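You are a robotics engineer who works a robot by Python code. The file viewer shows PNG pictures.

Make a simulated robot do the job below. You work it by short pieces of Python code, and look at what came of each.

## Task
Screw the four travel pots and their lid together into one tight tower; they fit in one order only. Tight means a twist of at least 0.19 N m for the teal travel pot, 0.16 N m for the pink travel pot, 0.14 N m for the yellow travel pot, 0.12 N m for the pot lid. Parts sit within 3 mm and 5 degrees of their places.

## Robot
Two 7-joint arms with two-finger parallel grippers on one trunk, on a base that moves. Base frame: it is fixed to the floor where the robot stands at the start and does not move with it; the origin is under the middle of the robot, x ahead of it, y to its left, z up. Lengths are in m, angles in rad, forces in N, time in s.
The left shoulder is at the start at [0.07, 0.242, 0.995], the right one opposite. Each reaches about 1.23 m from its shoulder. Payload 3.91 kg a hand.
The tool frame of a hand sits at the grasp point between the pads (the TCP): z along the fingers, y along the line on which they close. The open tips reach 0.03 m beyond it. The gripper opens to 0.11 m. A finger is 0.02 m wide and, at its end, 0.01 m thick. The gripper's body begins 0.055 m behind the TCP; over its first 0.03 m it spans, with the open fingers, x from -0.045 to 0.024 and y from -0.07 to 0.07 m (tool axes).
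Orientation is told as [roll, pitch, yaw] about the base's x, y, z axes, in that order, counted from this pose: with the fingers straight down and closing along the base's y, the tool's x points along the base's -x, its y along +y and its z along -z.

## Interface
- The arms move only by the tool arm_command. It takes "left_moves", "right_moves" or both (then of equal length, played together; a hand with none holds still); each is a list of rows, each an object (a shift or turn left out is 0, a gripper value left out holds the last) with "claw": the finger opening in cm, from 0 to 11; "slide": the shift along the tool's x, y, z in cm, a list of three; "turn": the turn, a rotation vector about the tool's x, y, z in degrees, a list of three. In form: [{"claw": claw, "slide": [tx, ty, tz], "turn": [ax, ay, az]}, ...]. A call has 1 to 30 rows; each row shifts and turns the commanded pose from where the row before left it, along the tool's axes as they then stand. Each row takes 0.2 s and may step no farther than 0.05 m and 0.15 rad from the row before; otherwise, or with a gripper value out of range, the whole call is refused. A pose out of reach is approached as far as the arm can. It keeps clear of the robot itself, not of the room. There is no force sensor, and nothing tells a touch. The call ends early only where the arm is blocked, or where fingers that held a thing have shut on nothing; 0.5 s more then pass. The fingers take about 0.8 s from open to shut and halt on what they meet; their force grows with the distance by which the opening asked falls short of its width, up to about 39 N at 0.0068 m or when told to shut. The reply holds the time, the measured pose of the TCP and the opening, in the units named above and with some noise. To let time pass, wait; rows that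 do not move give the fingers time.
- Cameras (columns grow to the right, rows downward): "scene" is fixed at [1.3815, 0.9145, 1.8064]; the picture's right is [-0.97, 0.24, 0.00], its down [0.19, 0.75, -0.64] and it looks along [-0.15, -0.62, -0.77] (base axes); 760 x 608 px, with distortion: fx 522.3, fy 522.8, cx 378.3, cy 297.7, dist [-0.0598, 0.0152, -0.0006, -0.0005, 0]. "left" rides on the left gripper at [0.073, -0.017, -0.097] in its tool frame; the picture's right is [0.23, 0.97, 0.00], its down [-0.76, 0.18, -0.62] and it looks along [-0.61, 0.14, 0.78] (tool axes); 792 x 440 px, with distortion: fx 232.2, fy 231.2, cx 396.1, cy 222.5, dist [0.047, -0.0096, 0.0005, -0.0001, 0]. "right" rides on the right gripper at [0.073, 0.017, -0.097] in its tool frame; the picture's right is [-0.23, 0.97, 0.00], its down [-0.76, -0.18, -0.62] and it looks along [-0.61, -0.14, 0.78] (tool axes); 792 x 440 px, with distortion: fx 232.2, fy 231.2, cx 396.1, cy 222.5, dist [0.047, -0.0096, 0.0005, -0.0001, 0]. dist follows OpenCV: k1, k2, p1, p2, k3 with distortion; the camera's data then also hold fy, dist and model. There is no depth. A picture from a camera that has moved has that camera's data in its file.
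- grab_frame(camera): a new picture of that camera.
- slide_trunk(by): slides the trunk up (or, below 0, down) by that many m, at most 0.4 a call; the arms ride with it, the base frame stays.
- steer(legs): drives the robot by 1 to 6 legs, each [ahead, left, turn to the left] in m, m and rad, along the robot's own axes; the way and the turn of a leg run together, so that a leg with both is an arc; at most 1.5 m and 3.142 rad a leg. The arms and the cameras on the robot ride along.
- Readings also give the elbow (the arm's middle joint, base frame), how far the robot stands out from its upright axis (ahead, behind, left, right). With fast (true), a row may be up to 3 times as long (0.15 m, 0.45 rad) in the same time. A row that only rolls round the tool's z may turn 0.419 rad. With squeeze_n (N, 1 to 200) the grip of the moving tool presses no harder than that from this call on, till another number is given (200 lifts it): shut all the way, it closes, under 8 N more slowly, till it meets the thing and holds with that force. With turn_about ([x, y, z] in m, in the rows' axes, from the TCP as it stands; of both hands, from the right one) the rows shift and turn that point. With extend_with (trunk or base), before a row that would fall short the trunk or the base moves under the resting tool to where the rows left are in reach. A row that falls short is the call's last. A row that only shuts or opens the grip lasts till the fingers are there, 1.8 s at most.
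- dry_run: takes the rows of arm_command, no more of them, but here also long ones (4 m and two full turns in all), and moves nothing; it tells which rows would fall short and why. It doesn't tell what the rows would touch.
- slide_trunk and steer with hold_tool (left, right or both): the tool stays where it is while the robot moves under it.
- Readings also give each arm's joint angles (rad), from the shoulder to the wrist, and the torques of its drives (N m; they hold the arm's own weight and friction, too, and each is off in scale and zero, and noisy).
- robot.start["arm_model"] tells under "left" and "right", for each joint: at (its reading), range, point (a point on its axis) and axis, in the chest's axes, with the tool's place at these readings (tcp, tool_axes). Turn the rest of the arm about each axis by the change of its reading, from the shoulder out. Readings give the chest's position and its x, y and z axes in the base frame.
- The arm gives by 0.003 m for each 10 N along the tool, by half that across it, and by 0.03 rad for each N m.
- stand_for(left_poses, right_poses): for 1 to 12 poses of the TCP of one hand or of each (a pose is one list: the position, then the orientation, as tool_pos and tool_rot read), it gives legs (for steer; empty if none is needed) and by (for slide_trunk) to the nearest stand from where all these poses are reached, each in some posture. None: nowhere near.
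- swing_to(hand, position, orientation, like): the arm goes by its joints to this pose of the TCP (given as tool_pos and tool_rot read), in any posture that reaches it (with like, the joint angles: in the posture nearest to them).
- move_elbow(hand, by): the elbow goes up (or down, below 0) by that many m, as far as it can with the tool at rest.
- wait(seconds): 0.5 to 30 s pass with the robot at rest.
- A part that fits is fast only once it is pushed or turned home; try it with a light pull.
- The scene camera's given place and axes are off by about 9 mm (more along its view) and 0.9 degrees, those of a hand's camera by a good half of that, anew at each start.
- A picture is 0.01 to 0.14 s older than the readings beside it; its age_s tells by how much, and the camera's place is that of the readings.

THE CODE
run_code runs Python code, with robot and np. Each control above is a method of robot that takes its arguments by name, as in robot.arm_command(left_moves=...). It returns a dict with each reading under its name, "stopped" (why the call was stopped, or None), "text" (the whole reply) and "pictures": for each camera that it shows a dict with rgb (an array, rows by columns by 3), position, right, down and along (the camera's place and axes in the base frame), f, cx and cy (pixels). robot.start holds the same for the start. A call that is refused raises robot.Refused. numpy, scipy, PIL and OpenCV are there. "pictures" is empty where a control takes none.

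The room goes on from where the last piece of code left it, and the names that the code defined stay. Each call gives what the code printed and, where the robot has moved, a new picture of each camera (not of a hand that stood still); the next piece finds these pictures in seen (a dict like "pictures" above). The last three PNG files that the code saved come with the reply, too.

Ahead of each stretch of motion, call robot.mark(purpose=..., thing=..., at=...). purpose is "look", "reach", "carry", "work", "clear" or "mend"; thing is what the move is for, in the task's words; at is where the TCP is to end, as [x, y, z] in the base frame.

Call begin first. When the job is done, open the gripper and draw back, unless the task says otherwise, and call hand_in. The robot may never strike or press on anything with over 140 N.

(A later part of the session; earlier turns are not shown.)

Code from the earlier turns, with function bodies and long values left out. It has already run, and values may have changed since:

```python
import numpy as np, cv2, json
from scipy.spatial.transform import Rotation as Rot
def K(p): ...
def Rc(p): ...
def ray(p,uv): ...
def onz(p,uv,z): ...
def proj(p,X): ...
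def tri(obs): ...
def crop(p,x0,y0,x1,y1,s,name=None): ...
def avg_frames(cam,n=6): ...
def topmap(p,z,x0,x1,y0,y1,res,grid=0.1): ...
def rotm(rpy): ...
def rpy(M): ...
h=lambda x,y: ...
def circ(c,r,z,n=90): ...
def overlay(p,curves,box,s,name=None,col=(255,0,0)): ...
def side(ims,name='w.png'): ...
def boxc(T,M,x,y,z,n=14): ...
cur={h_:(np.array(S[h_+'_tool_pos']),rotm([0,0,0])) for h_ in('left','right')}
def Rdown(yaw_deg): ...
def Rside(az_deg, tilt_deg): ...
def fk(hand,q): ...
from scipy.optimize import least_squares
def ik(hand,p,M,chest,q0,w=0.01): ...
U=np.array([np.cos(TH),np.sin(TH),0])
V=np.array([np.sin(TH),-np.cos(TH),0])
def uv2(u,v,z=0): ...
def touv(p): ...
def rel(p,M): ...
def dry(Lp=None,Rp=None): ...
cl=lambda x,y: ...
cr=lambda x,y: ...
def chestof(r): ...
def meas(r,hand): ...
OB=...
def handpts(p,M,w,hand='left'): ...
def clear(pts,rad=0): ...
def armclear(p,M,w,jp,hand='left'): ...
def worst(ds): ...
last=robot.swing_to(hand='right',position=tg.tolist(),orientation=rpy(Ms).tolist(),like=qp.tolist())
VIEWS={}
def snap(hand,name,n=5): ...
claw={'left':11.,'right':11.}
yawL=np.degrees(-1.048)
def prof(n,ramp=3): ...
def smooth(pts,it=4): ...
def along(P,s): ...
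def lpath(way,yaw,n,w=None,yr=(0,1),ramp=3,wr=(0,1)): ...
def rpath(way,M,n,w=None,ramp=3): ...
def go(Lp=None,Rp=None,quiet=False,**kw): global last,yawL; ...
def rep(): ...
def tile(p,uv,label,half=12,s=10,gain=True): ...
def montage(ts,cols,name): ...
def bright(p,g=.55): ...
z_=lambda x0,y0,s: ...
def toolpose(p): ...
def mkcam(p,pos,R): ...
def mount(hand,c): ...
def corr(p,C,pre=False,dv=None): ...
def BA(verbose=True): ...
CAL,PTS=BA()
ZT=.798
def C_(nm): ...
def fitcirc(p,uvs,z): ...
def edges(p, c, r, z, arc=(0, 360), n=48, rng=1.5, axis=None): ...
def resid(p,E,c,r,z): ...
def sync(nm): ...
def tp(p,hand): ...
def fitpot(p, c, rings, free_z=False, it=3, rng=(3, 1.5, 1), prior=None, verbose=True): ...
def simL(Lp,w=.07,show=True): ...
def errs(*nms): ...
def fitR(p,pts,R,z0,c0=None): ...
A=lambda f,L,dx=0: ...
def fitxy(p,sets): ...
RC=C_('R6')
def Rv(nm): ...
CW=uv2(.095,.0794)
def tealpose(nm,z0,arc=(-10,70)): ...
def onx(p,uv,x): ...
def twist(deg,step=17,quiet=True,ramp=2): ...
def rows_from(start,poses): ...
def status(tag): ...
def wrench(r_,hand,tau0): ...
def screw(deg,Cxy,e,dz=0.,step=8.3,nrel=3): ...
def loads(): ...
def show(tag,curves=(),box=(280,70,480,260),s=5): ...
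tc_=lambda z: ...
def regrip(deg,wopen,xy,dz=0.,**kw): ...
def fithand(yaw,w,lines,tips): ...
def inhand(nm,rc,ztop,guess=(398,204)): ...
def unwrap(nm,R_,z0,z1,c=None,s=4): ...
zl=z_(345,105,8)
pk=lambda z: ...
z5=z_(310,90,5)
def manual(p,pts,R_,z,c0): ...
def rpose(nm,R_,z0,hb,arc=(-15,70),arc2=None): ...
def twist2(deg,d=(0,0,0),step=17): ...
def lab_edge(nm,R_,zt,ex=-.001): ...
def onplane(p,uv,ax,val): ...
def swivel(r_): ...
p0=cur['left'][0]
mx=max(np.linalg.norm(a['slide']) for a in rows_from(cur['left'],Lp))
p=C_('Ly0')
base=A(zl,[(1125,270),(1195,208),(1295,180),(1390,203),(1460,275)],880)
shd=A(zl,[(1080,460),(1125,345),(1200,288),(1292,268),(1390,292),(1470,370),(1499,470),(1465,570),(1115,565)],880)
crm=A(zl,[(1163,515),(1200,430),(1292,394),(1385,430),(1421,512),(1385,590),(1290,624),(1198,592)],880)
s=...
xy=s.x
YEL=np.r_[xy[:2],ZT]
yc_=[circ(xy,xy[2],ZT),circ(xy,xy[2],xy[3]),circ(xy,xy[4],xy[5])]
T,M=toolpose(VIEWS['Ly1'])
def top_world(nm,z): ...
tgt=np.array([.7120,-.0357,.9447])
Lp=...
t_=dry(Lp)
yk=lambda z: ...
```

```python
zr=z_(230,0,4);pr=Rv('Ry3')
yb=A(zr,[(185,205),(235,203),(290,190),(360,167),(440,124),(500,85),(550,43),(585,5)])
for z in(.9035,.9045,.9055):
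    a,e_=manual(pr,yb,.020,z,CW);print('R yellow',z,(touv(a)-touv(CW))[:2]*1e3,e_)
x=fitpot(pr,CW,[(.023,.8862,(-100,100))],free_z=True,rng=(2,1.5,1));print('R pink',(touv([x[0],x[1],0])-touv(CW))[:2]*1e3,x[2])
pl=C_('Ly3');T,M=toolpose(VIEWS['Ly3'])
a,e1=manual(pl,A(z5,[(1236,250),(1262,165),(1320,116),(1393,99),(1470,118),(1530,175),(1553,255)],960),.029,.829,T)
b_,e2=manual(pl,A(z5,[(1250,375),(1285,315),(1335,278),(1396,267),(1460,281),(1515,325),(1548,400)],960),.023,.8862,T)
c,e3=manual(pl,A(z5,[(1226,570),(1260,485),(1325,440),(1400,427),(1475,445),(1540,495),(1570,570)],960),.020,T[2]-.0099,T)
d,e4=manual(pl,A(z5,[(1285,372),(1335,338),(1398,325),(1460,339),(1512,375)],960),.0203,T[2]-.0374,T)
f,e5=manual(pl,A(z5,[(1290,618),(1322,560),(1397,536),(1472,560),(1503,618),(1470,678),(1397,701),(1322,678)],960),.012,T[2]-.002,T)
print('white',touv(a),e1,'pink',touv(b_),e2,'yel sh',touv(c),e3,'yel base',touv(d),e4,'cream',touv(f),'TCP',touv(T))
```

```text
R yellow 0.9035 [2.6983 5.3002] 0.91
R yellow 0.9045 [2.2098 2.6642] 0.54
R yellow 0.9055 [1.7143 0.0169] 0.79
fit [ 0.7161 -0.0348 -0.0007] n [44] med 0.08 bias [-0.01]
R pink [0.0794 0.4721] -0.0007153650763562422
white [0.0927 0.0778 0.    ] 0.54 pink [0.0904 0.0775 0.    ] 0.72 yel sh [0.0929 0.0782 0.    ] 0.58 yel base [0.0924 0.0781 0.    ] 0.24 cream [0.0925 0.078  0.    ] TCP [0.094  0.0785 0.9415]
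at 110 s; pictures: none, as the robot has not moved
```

```python
d=-.0022*U-.0007*V;p0=cur['left'][0]
Lp=[(p0+d*a+[0,0,-z],cur['left'][1]) for a,z in((.6,.001),(1,.0035),(1,.007),(1,.011),(1,.0145),(1,.0162))]
robot.mark(purpose='carry',thing='yellow travel pot',at=Lp[-1][0].tolist())
go(Lp,quiet=True);status('y4');loads()
show('y4',yk(.8915),(230,0,470,220),4)
```

```text
y4 yaw 191.0 stop None Lpos [ 0.7122 -0.036   0.9293] dpos [1.3 1.  0.8] Lrot [ 0.0026 -0.0034  0.0017] Rrot [ 0.0023 -0.0027 -0.0064] w 0.0397 0.0573 q7 2.925 
    tauL [31.88, -0.11, 11.91, 1.84, -0.52, -1.14, 0.3] tauR [17.65, 18.97, 8.98, 11.06, -0.52, 0.4, -0.42]
    right exerts [ 5.61 -0.82 -2.16 -0.03  0.28 -0.16]
at 111 s; pictures: scene, left, v_y4.png
```

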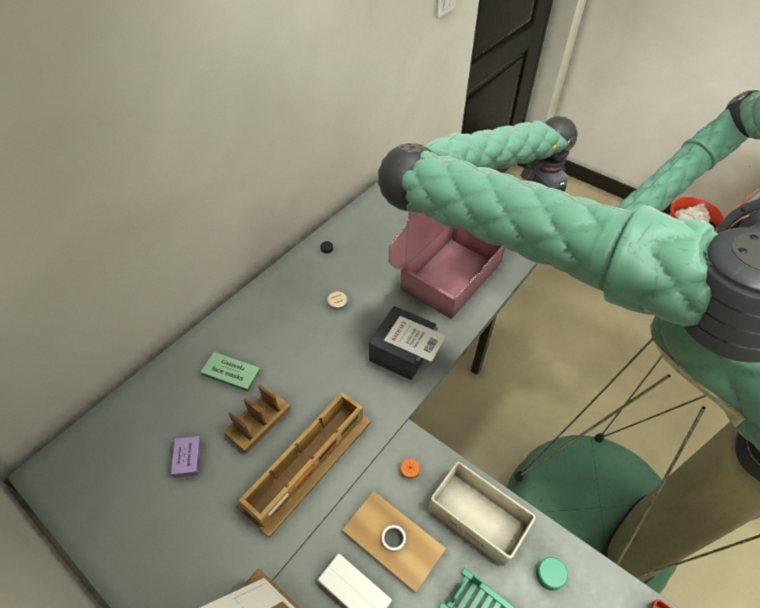

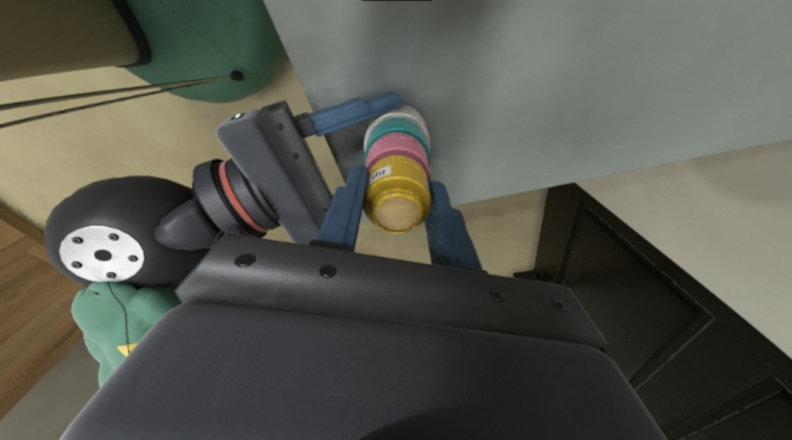

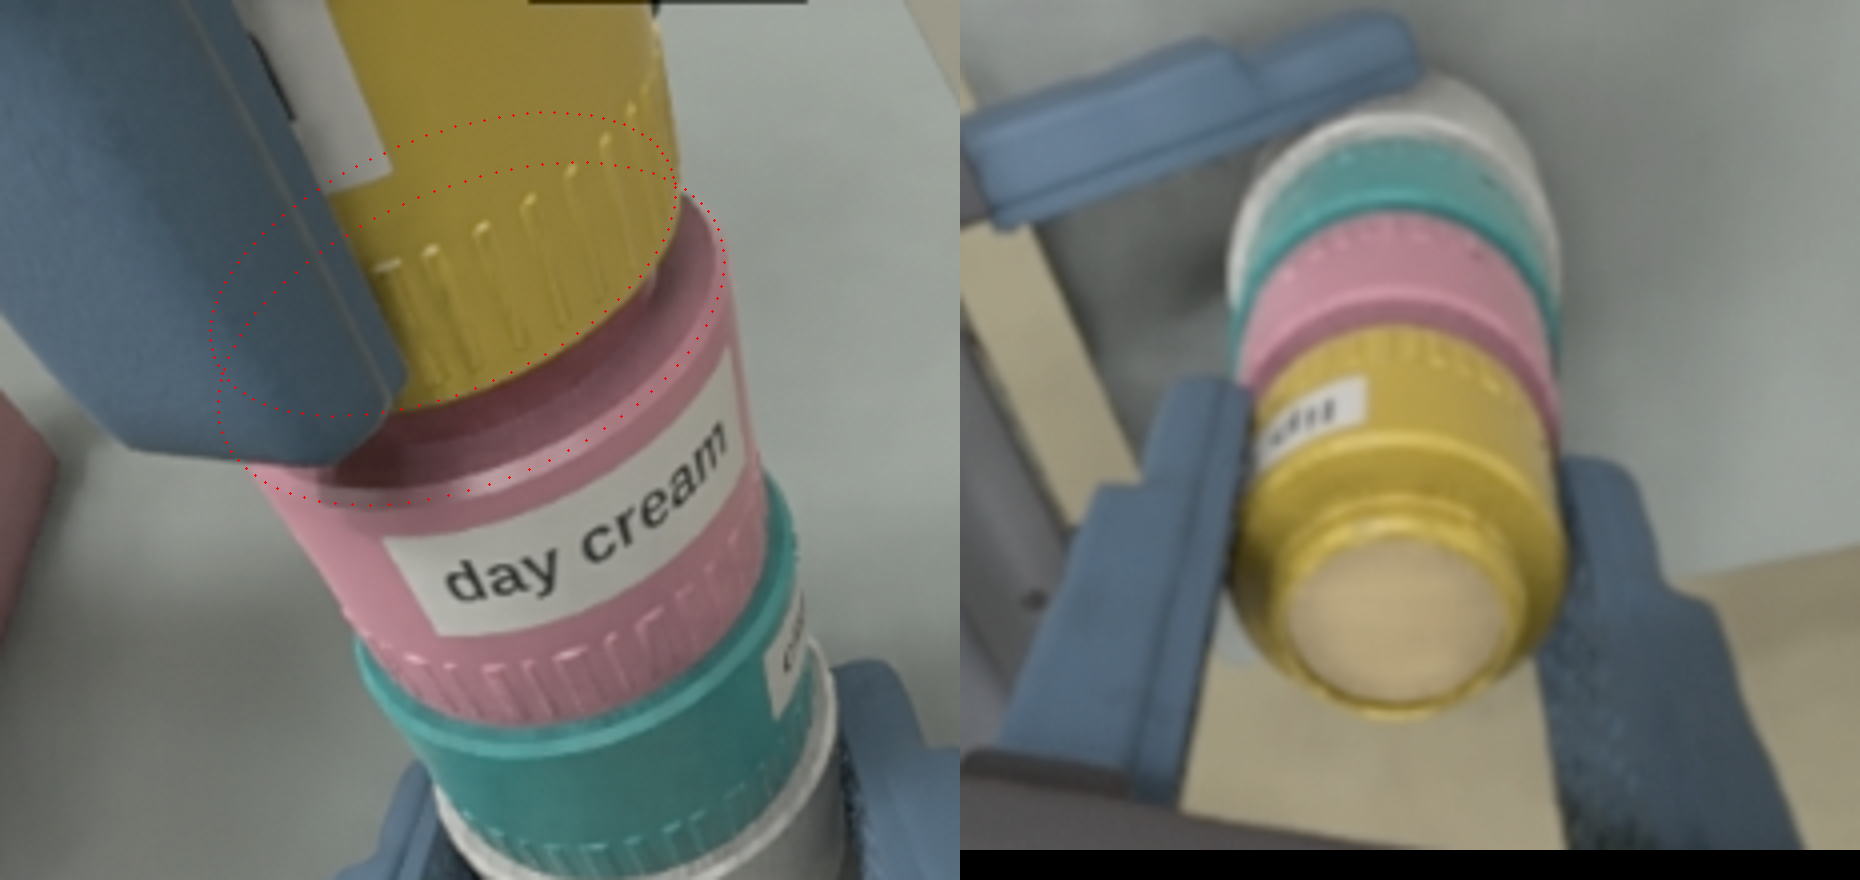

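```python
robot.mark(purpose='work',thing='yellow travel pot',at=cur['left'][0].tolist())
twist2(215,(.0016,.0004,0));status('y5');loads();print(lab_edge('Ly4',.02,.021),lab_edge('Ly5',.02,.021))
dzv=toolpose(VIEWS['Ly5'])[0][2]-toolpose(VIEWS['Ly4'])[0][2];print('advance',dzv)
show('y5',yk(.8898),(230,0,470,220),4)
if dzv<-.001 and not last['stopped']:
    twist2(122,(0,0,-.0005));status('y6');loads();print(lab_edge('Ly6',.02,.021));show('y6',yk(.8888),(230,0,470,220),4)
```

```text
y5 yaw -24.0 stop None Lpos [ 0.7115 -0.0357  0.9254] dpos [-0.9  0.9 -3.1] Lrot [ 0.0043 -0.002  -0.0035] Rrot [ 0.0004  0.001  -0.0035] w 0.0391 0.0573 q7 -0.798 
    tauL [33.81, 3.33, 13.03, -0.21, -0.46, -0.36, 0.66] tauR [16.7, 19.39, 8.13, 10.45, -0.83, -0.08, -0.06]
    right exerts [ 3.76  0.05 -2.18 -0.31 -0.2  -0.44]
(np.float64(-22.5), np.float64(0.36)) (np.float64(-22.5), np.float64(0.33))
advance -0.0039044760161057734
y6 yaw -146.0 stop None Lpos [ 0.7126 -0.035   0.9262] dpos [ 0.1  1.6 -1.8] Lrot [-0.0011 -0.0011 -0.0024] Rrot [-0.0002  0.0018 -0.0033] w 0.0391 0.0573 q7 -2.918 
    tauL [33.89, 3.51, 12.78, -0.05, -0.38, -0.19, 0.38] tauR [17.8, 20.3, 8.48, 11.38, -0.54, -0.23, -0.07]
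    right exerts [ 2.79  0.23 -0.41 -0.02  0.04 -0.53]
(np.float64(-22.5), np.float64(0.34))
at 116 s; pictures: scene, left, v_y5.png, v_y6.png
```

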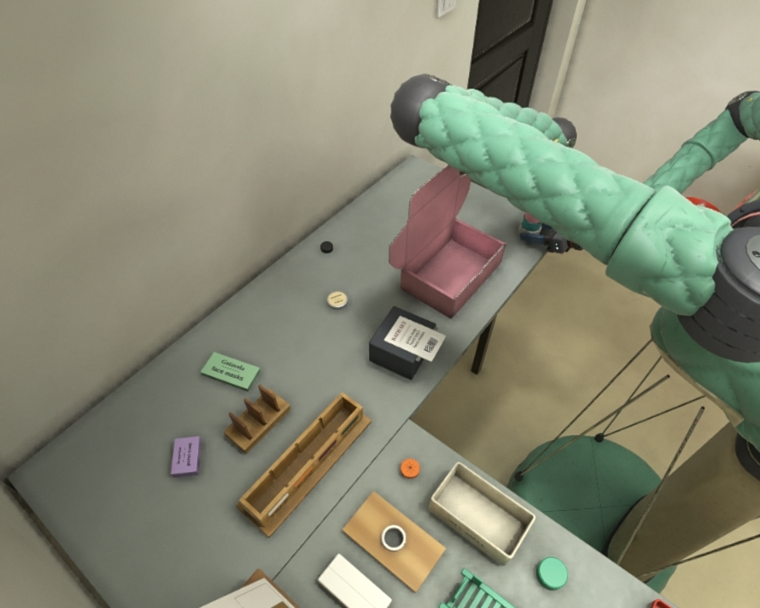

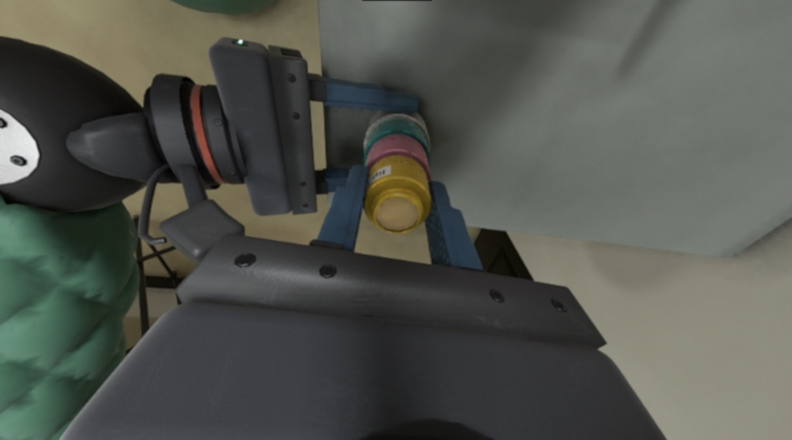

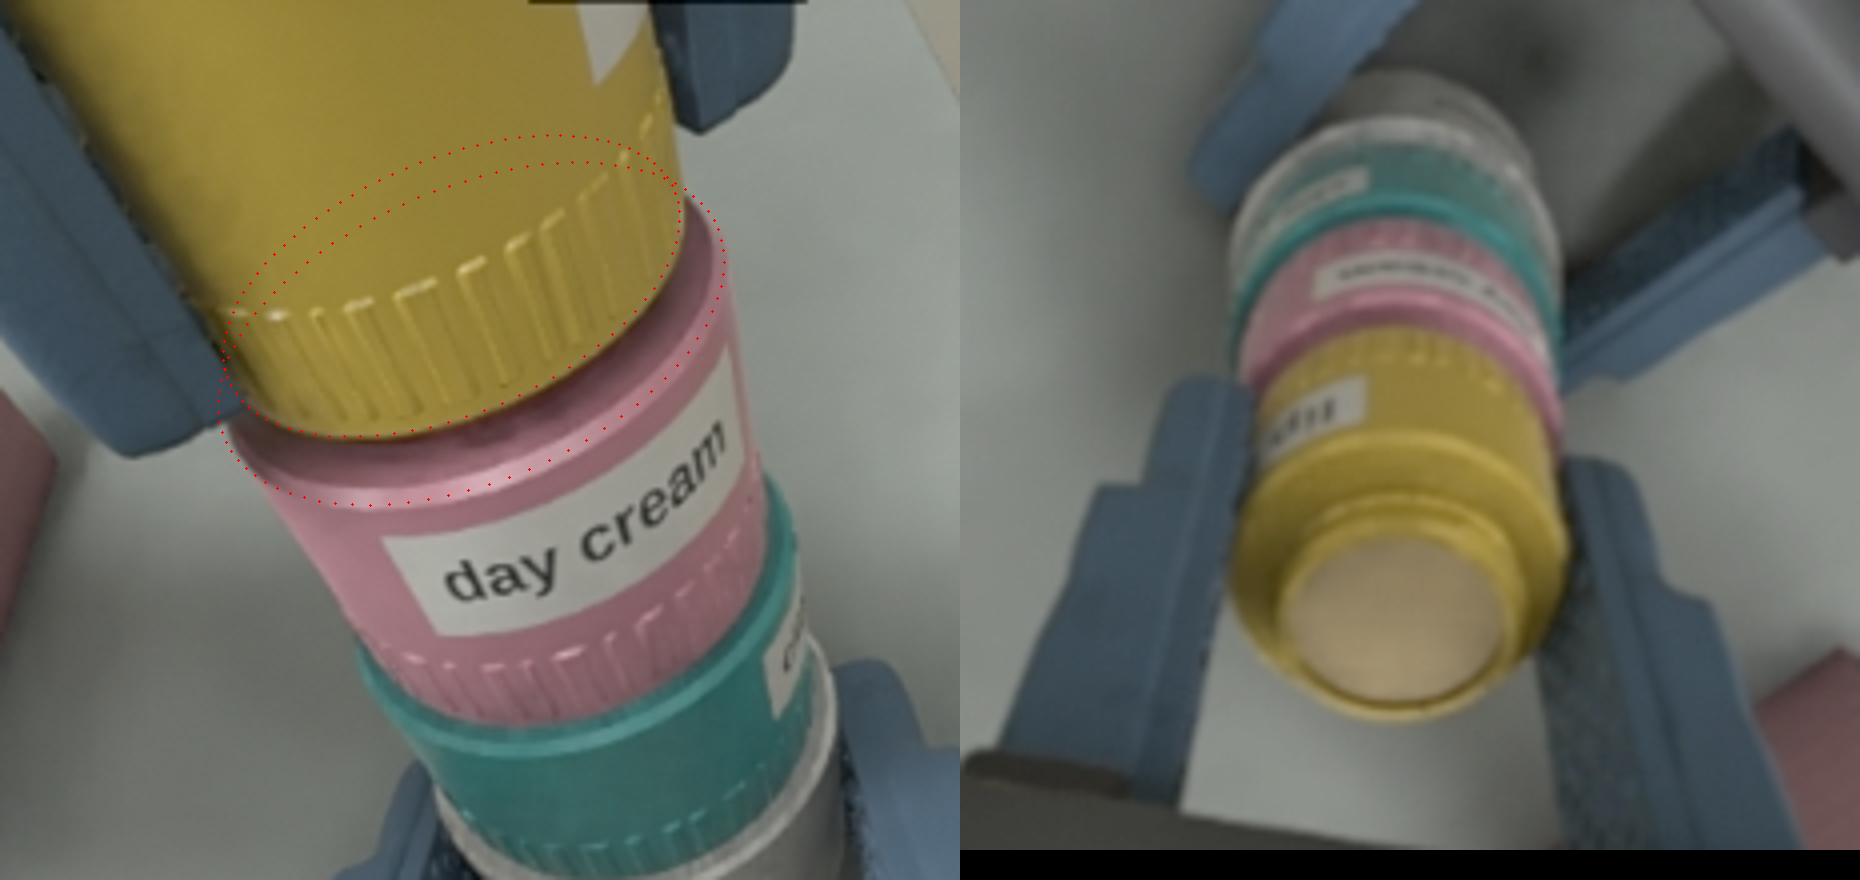

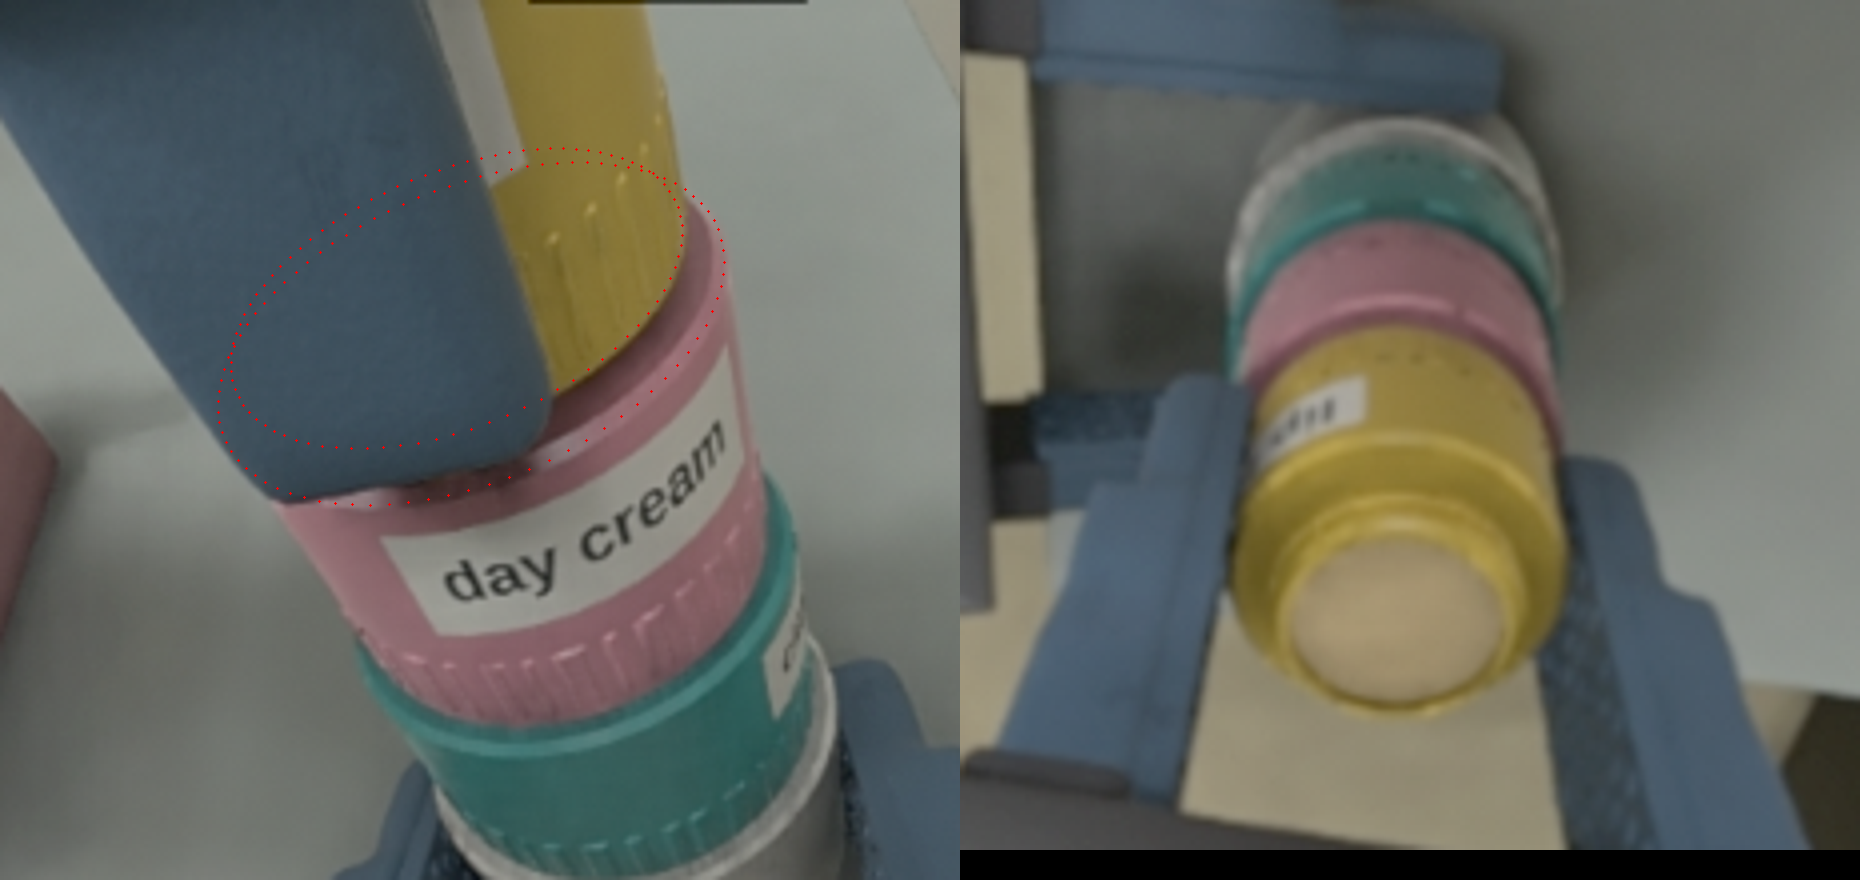

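```python
regrip(250,5.0,cur['left'][0][:2]+[.0004,0],squeeze_n=17);status('y7');loads()
def tight(tag):
    T,M=toolpose(VIEWS['L'+tag]);return Rot.from_matrix(M@cur['left'][1].T).as_rotvec()[2]>.006 and last['left_joint torques'][6]<.15
for i,deg in enumerate((180,38,30)):
    twist2(deg,(0,0,-.0015 if i==0 else -.0001),step=16 if i==0 else 8);tag='y%d'%(8+i);status(tag);loads()
    if tight(tag) or last['stopped']: break
show(tag,yk(.8872),(230,0,470,220),4)
```

```text
y7 yaw 104.0 stop None Lpos [ 0.713  -0.0348  0.9249] dpos [ 0.1  1.8 -3.1] Lrot [ 0.0032  0.0006 -0.0017] Rrot [-0.0003  0.0019 -0.0019] w 0.0393 0.0573 q7 1.424 
    tauL [33.81, 2.46, 13.57, 0.83, -0.44, -0.23, 0.33] tauR [17.24, 21.66, 8.44, 11.53, -0.45, -0.02, -0.21]
    right exerts [ 0.87 -0.08 -0.03  0.13  0.09 -0.05]
y8 yaw -76.0 stop None Lpos [ 0.7121 -0.0356  0.9236] dpos [-0.7  0.9 -2.9] Lrot [ 0.0012 -0.0016  0.0047] Rrot [-0.001   0.0016 -0.0036] w 0.0392 0.0573 q7 -1.693 
    tauL [33.7, 3.99, 12.48, 0.53, -0.38, -0.08, 0.16] tauR [17.92, 21.1, 8.99, 11.4, -0.87, -0.26, -0.27]
    right exerts [ 1.44 -0.35  0.87 -0.1   0.06 -0.17]
y9 yaw -114.0 stop None Lpos [ 0.7122 -0.0341  0.9232] dpos [-0.7  2.5 -3.2] Lrot [ 0.0057 -0.0026  0.0094] Rrot [ 0.0027  0.001  -0.015 ] w 0.0395 0.0573 q7 -2.353 
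    tauL [34.97, 3.21, 13.56, 0.76, -0.63, -0.36, 0.14] tauR [17.56, 21.81, 8.65, 10.08, -0.83, 0.26, -0.32]
    right exerts [ 1.36 -2.48 -1.43 -0.04 -0.12  0.5 ]
at 125 s; pictures: scene, left, v_y9.png
```

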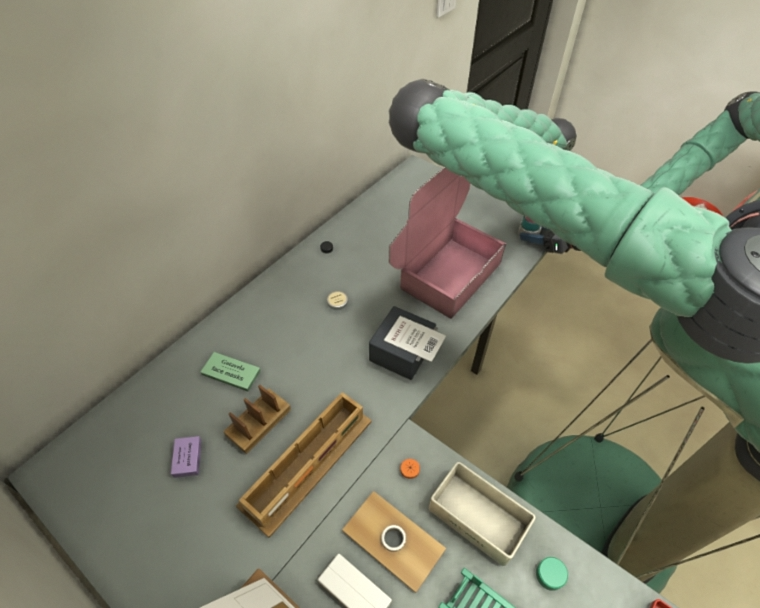

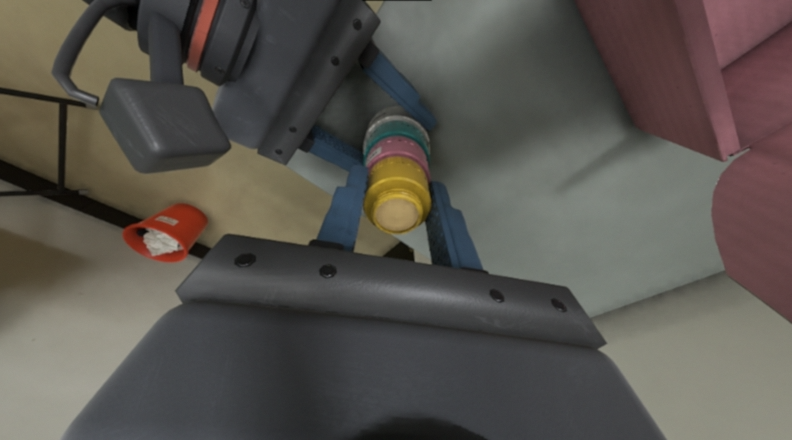

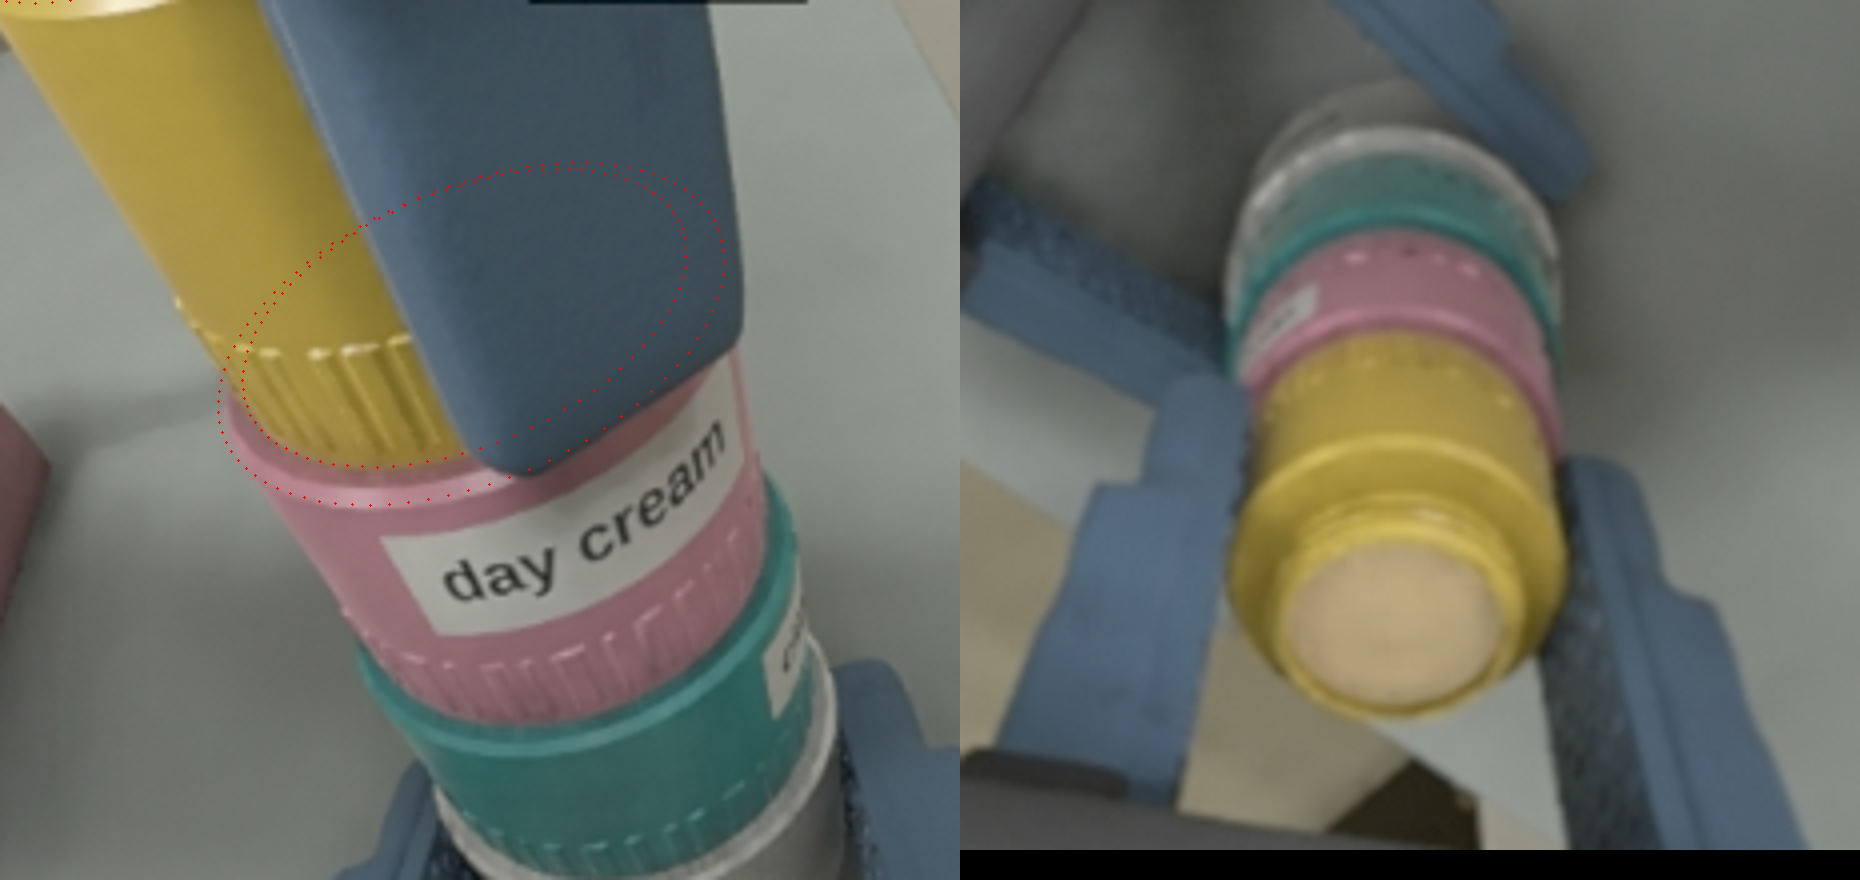

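```python
p=cur['left'][0]
go([(p,Rdown(yawL-a),0.) for a in(2,5,7)],quiet=True,squeeze_n=20);status('y10');loads()
montage([unwrap(n,.020,.8872,.905) for n in('Ry9','Ry10')],1,'w.png')
# lid shape from the two earlier views
zz=z_(245,145,10);p0_=C_('Lp0')
lt=A(zz,[(1072,375),(1100,470),(1170,545),(1260,590),(1340,603),(1380,598),(1095,325)],900);lb=A(zz,[(1215,215),(1290,195),(1370,215),(1450,265),(1510,340)],900)
s=least_squares(lambda x:np.r_[resid(p0_,lt,x[:2],x[2],x[3]),resid(p0_,lb,x[:2],x[2],ZT)],np.r_[PTS['lid'][:2],.017,.81],x_scale=.001);print(s.x,np.round(s.fun,1));xl=s.x
overlay(bright(C_('Lp1')),[circ(xl,xl[2],ZT),circ(xl,xl[2],xl[3])],(215,185,305,250),10,'l.png')
```

```text
y10 yaw -121.0 stop None Lpos [ 0.7119 -0.0339  0.9242] dpos [-0.9  2.7 -2.2] Lrot [ 0.0017 -0.0028  0.0138] Rrot [ 0.0005  0.0015 -0.0144] w 0.0393 0.0573 q7 -2.466 
    tauL [34.61, 4.0, 12.23, 0.44, -0.42, 0.02, -0.12] tauR [17.02, 21.18, 8.48, 10.59, -0.83, 0.21, -0.27]
    right exerts [ 1.65 -1.19 -1.2  -0.09 -0.12  0.27]
[ 1.2752 -0.1022  0.0164  0.8126] [-0.3  0.2  0.1  0.  -0.1 -0.1 -0.   0.4 -0.3 -0.1  0.1  0.1]
at 126 s; pictures: scene, left, w.png, l.png
```

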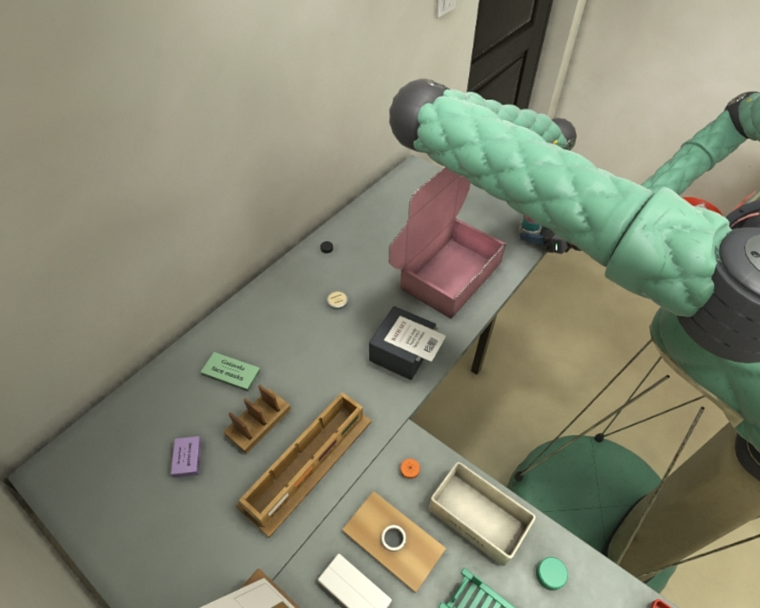

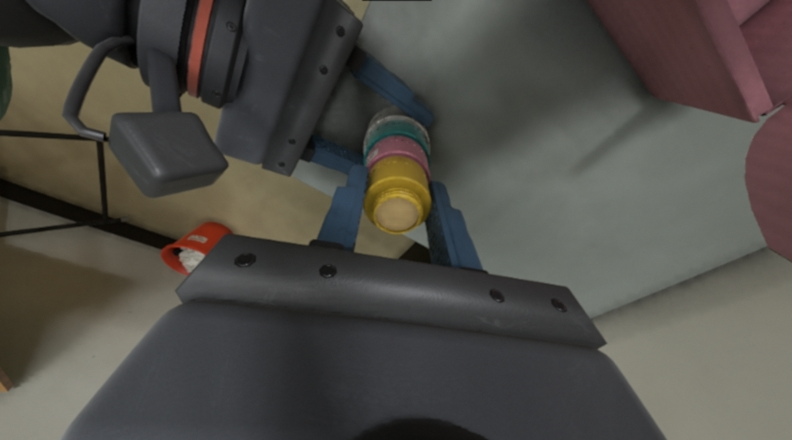

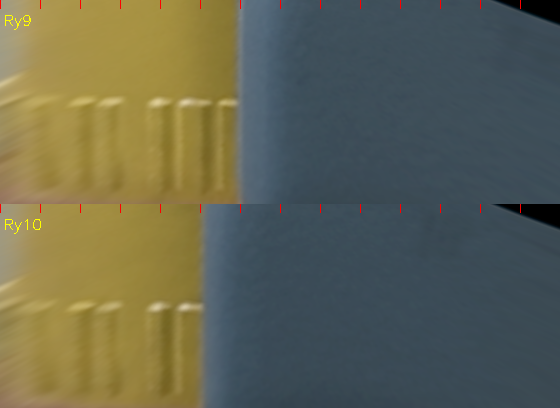

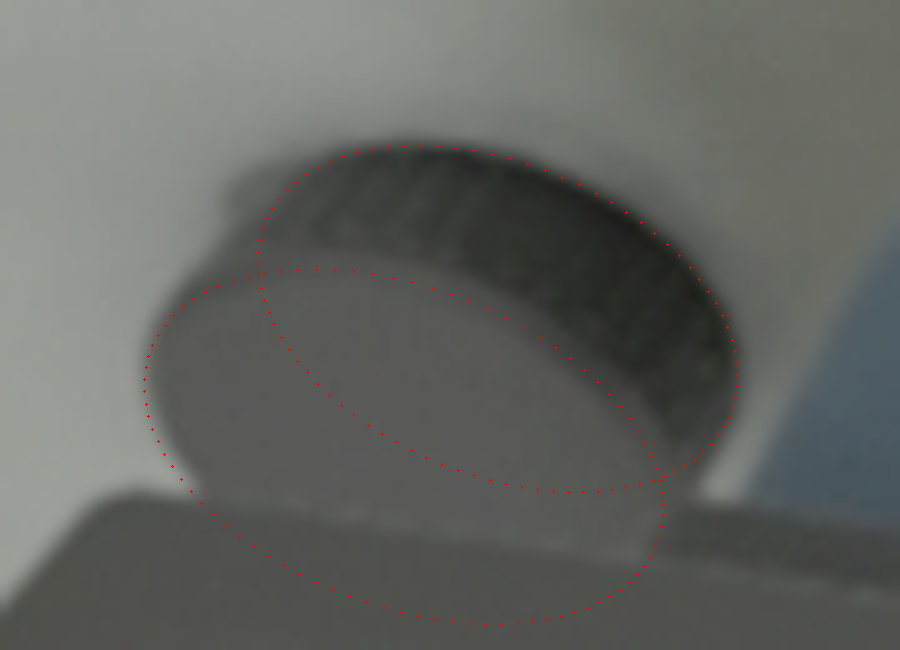

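```python
LID=np.r_[xl[:2],ZT]
p0=cur['left'][0];claw['left']=5.1
Lp=lpath([p0+[0,0,.11],uv2(.13,.09,1.17),uv2(.31,.25,1.20),uv2(.49,.465,1.14),LID+[0,0,.18],LID+[0,0,.075]],38,27,5.1,yr=(.04,.88));simL(Lp,.051)
t_=dry(Lp);print(t_)
rw=rows_from(cur['left'],Lp)
if t_.startswith('every') and max(np.linalg.norm(a['turn']) for a in rw)<8.55:
    robot.mark(purpose='clear',thing='yellow travel pot',at=cur['left'][0].tolist())
    go([cur['left']+(5.1,)],quiet=True)
    robot.mark(purpose='reach',thing='pot lid',at=Lp[-1][0].tolist())
    go(Lp);status('l0')
    lc_=[circ(xl,xl[2],ZT),circ(xl,xl[2],xl[3])]
    side([overlay(bright(Rv('Rl0'),.7),yk(.8872),(220,0,470,260),4),overlay(bright(C_('Ll0'),.6),lc_,(355,115,435,195),10)])
```

```text
end q [ 1.5189  0.5124 -2.0755  1.1878 -1.3995  1.0624 -0.7884] elbow [0.7783 0.1374 1.3005] {'lid': 0.069, 'flaps': 0.11, 'wall': 0.016} max step 4.11 7.82
every row is in reach
t 132.7 stopped None {"left joints allow a turn about the tool's z of": [2.094, -3.84]}
  left [ 1.2761 -0.0992  0.8697] err mm [ 0.9  3.  -3.3] rot err [ 0.0048 -0.0013 -0.0002] w 0.0513
    q [1.562, 0.508, -2.149, 1.223, -1.367, 1.025, -0.771] tau [40.88, 3.97, 10.95, -3.43, -0.47, -0.29, 0.4] elbow uv [0.7799 0.1383 1.3187]
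  right [ 0.7022 -0.0179  0.8224] err mm [-0.2 -0.6 -0.3] rot err [-0.0008  0.0008 -0.0023] w 0.0573
    q [0.829, 0.997, -1.817, 2.178, -0.63, -1.185, -1.278] tau [17.09, 21.26, 8.66, 10.1, -0.75, -0.17, -0.1] elbow uv [-0.3281 -0.2717  1.1184]
l0 yaw 38.0 stop None Lpos [ 1.2748 -0.1015  0.8701] dpos [-0.5  0.6 -2.9] Lrot [ 0.0089 -0.0025 -0.0031] Rrot [ 0.0008  0.0009 -0.0025] w 0.0513 0.0573 q7 -0.771 
    tauL [40.88, 3.97, 10.95, -3.43, -0.47, -0.29, 0.4] tauR [17.09, 21.26, 8.66, 10.1, -0.75, -0.17, -0.1]
at 133 s; pictures: scene, left, w.png
```

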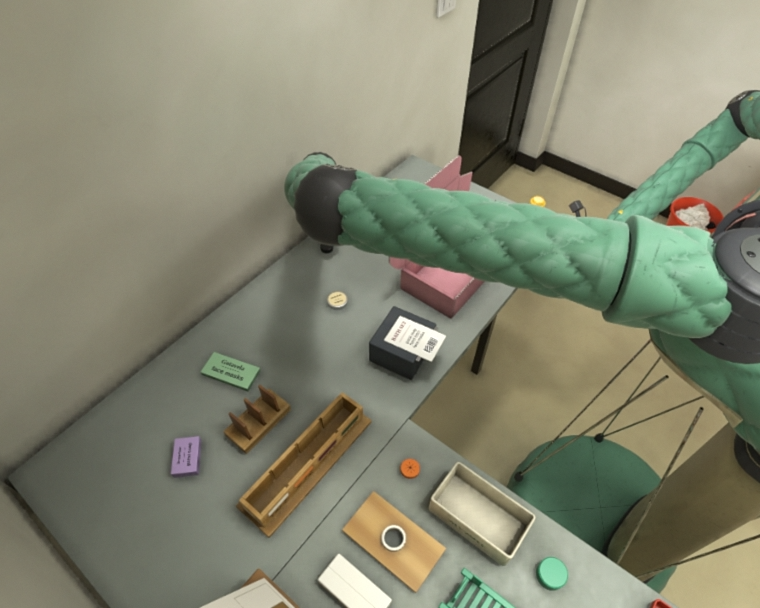

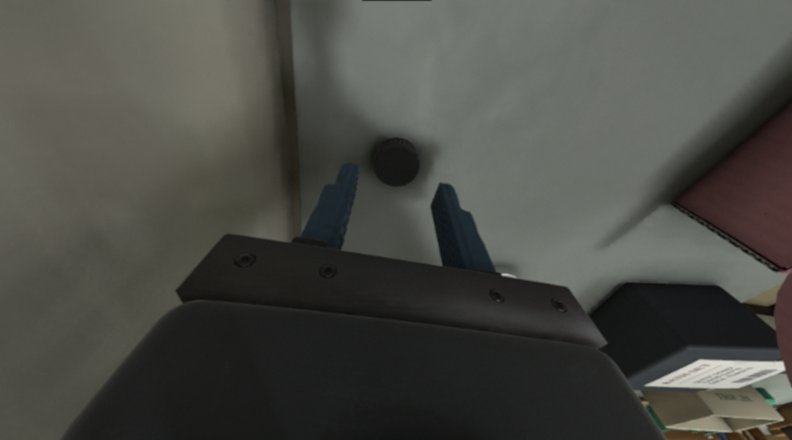

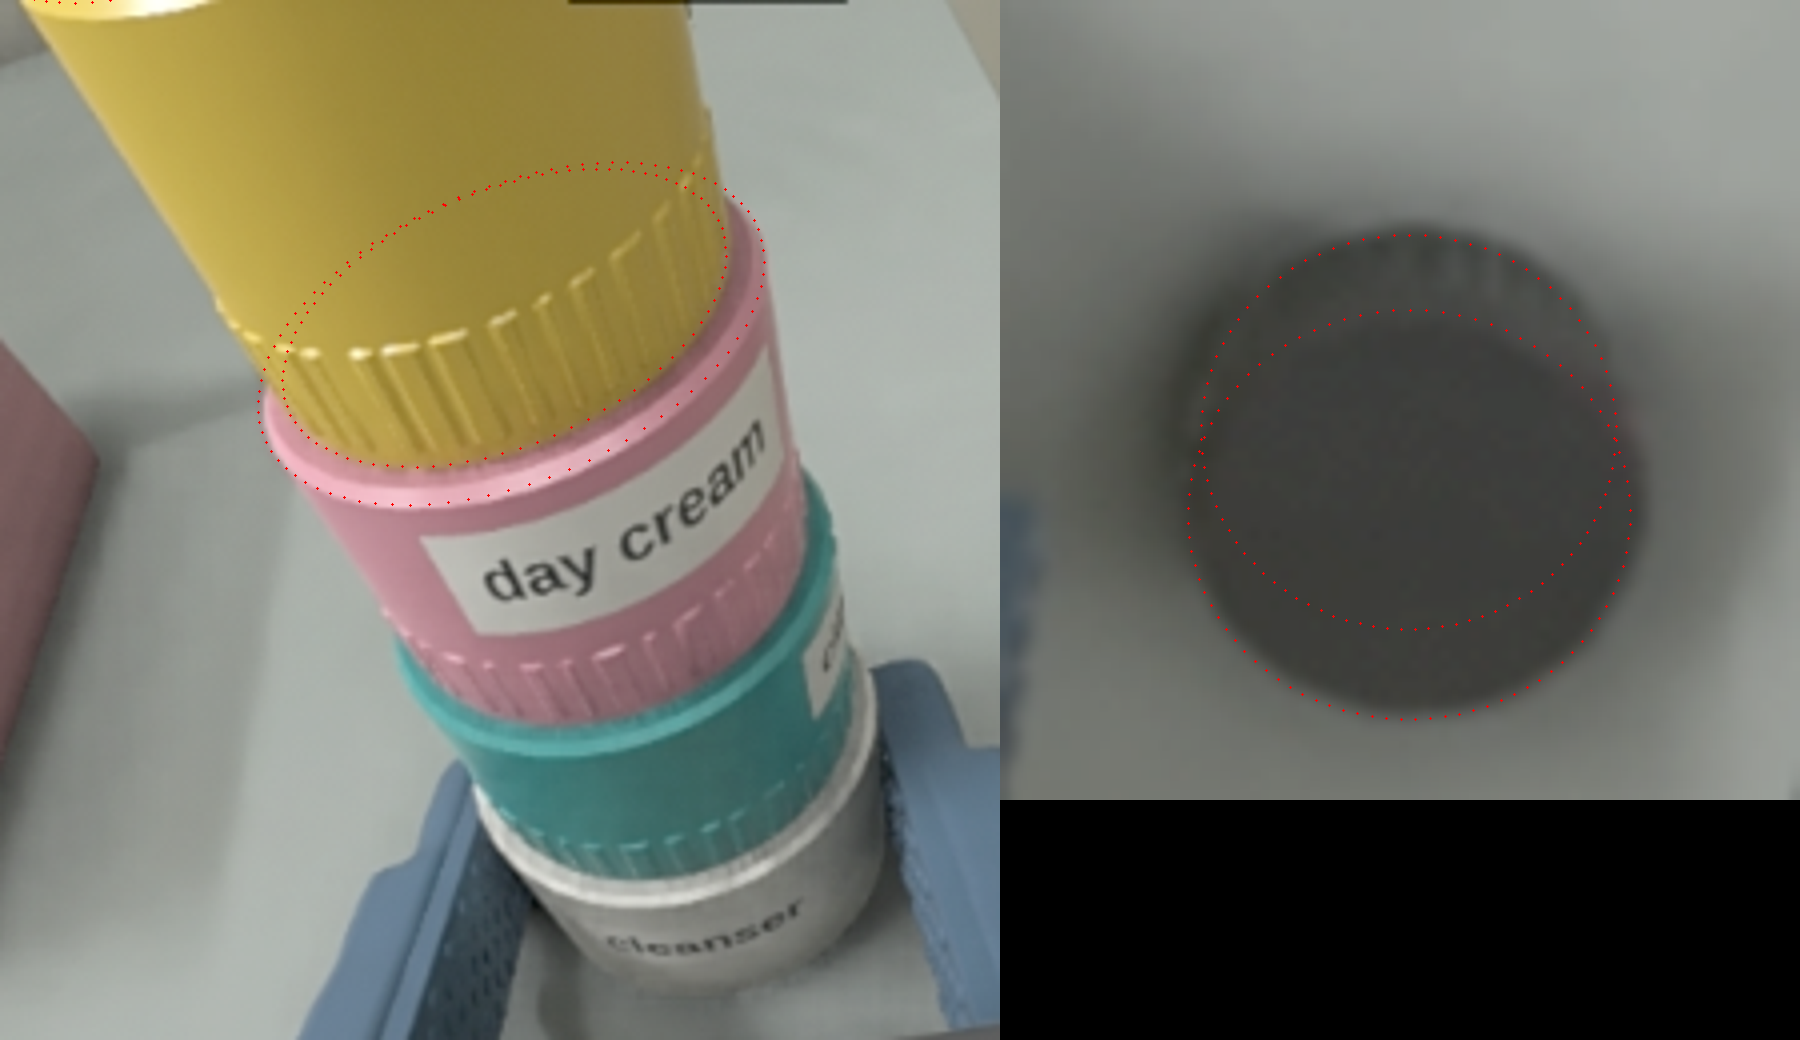

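```python
T,M=toolpose(VIEWS['Ll0']);LID=LID+M@np.array([.0006,.0003,0]);LID[2]=ZT;print('in hand',M.T@(LID-T))
tgt=LID+[0,0,.0335]+Rdown(38)[:,0]*.0012-(T-cur['left'][0]);print(tgt-cur['left'][0])
Lp=lpath([tgt+[0,0,.02],tgt],38,5,4.7,ramp=2)
robot.mark(purpose='reach',thing='pot lid',at=tgt.tolist())
go(Lp,quiet=True);status('l1')
T,M=toolpose(VIEWS['Ll1']);print('in hand',M.T@(LID-T))
lc_=[circ(LID,.0167,ZT),circ(LID,.0167,.8115)]
side([overlay(bright(C_('Ll1')),lc_,(330,140,470,250),8)])
```

```text
in hand [ 0.0012 -0.0009  0.0721]
[-0.0011 -0.0015 -0.0386]
l1 yaw 38.0 stop None Lpos [ 1.2746 -0.1034  0.8327] dpos [ 0.5  0.3 -1.6] Lrot [ 0.0055 -0.0021 -0.0031] Rrot [-0.      0.0007 -0.0028] w 0.0484 0.0573 q7 -0.789 
    tauL [40.65, 4.14, 10.61, -3.33, -0.34, -0.15, 0.29] tauR [15.81, 20.65, 7.08, 10.32, -0.24, -0.01, -0.16]
in hand [-0.0004  0.0008  0.0347]
at 134 s; pictures: scene, left, w.png
```

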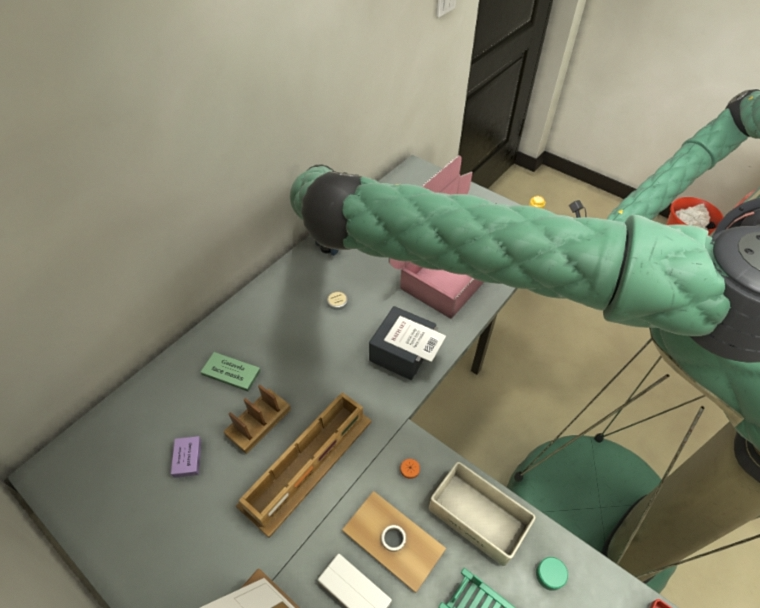

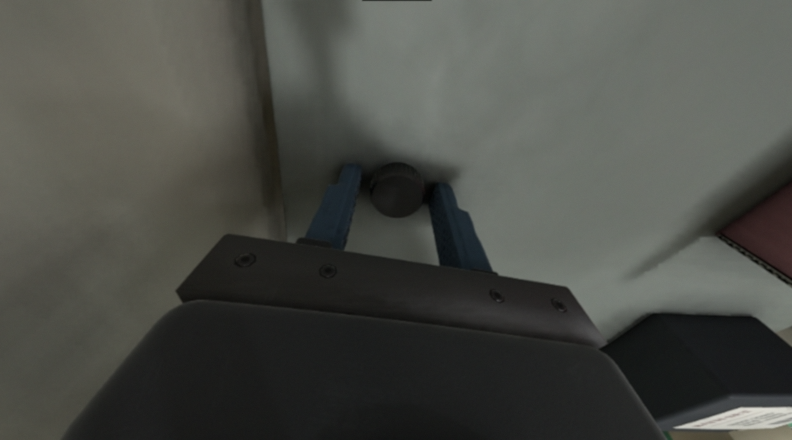

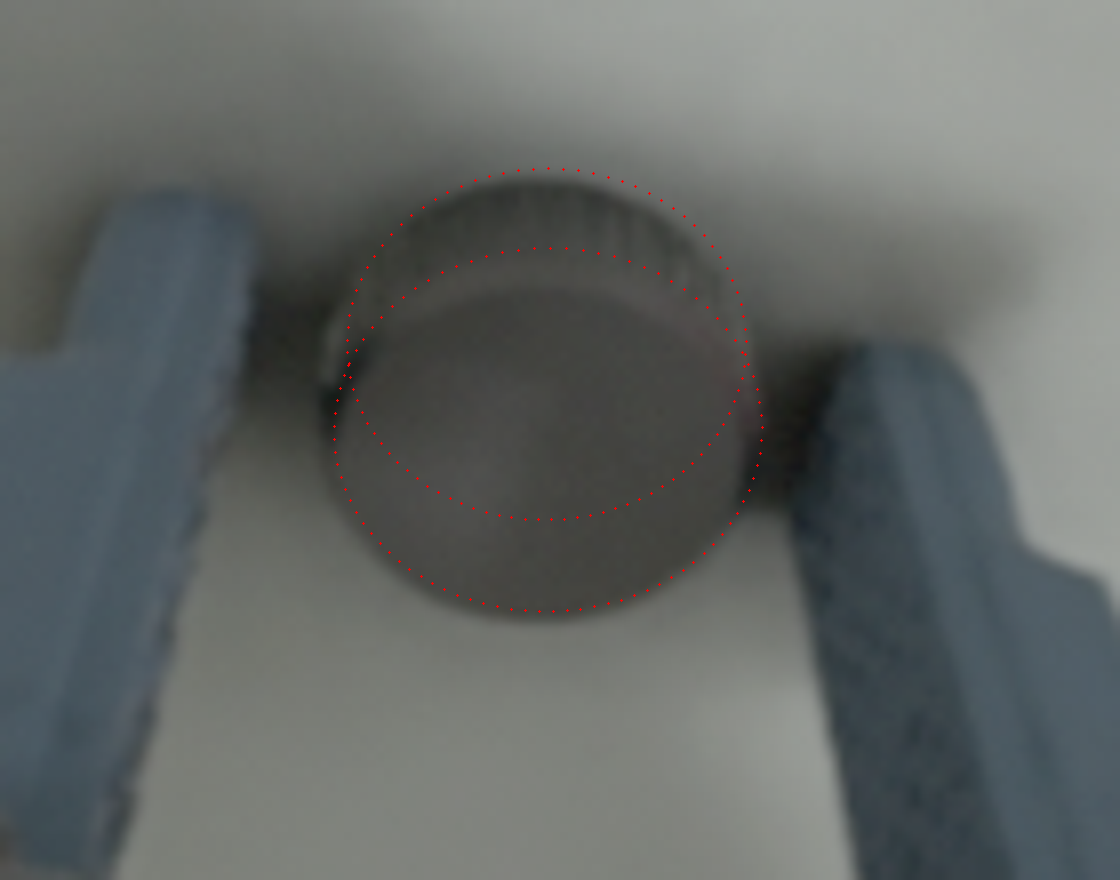

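```python
go([cur['left']+(0.,)],quiet=True,squeeze_n=20);status('l2')
assert .030<last['left_grip_width']<.036
tgt=np.array([.7125,-.0363,.971])
Lp=lpath([LID+[0,0,.12],uv2(.485,.45,1.17),uv2(.31,.24,1.21),uv2(.11,.08,1.16),tgt+[0,0,.06],tgt],191,29,yr=(.26,.98));simL(Lp,.034)
t_=dry(Lp);print(t_);assert t_.startswith('every')
robot.mark(purpose='carry',thing='pot lid',at=tgt.tolist())
go(Lp,quiet=True);status('l3');snap('left','Ll3',8)
side([crop(bright(VIEWS['Ll2']),345,90,455,230,8),crop(bright(VIEWS['Ll3']),345,90,455,230,8)])
```

```text
l2 yaw 38.0 stop None Lpos [ 1.2744 -0.1032  0.8327] dpos [ 0.3  0.4 -1.7] Lrot [ 0.004   0.0013 -0.0029] Rrot [ 0.0004  0.0007 -0.0025] w 0.0335 0.0573 q7 -0.789 
    tauL [40.61, 3.79, 10.51, -3.79, -0.4, -0.13, 0.32] tauR [15.89, 20.26, 8.0, 12.18, -0.55, -0.22, -0.12]
end q [ 1.6778  0.0424 -2.0372  1.7735 -1.5544  1.0978  2.9418] elbow [0.5299 0.1608 1.3878] {'lid': 0.075, 'flaps': 0.102, 'wall': 0.016} max step 3.83 8.11
every row is in reach
l3 yaw 191.0 stop None Lpos [ 0.7125 -0.0338  0.9688] dpos [ 0.   2.5 -2.2] Lrot [-0.0008 -0.0025  0.0006] Rrot [ 0.0004  0.0002 -0.0028] w 0.0335 0.0573 q7 2.836 
    tauL [32.51, 11.67, 8.05, -4.86, -0.44, -0.22, 0.32] tauR [16.66, 22.35, 8.85, 10.52, -0.61, 0.02, -0.16]
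at 141 s; pictures: scene, left, w.png
```

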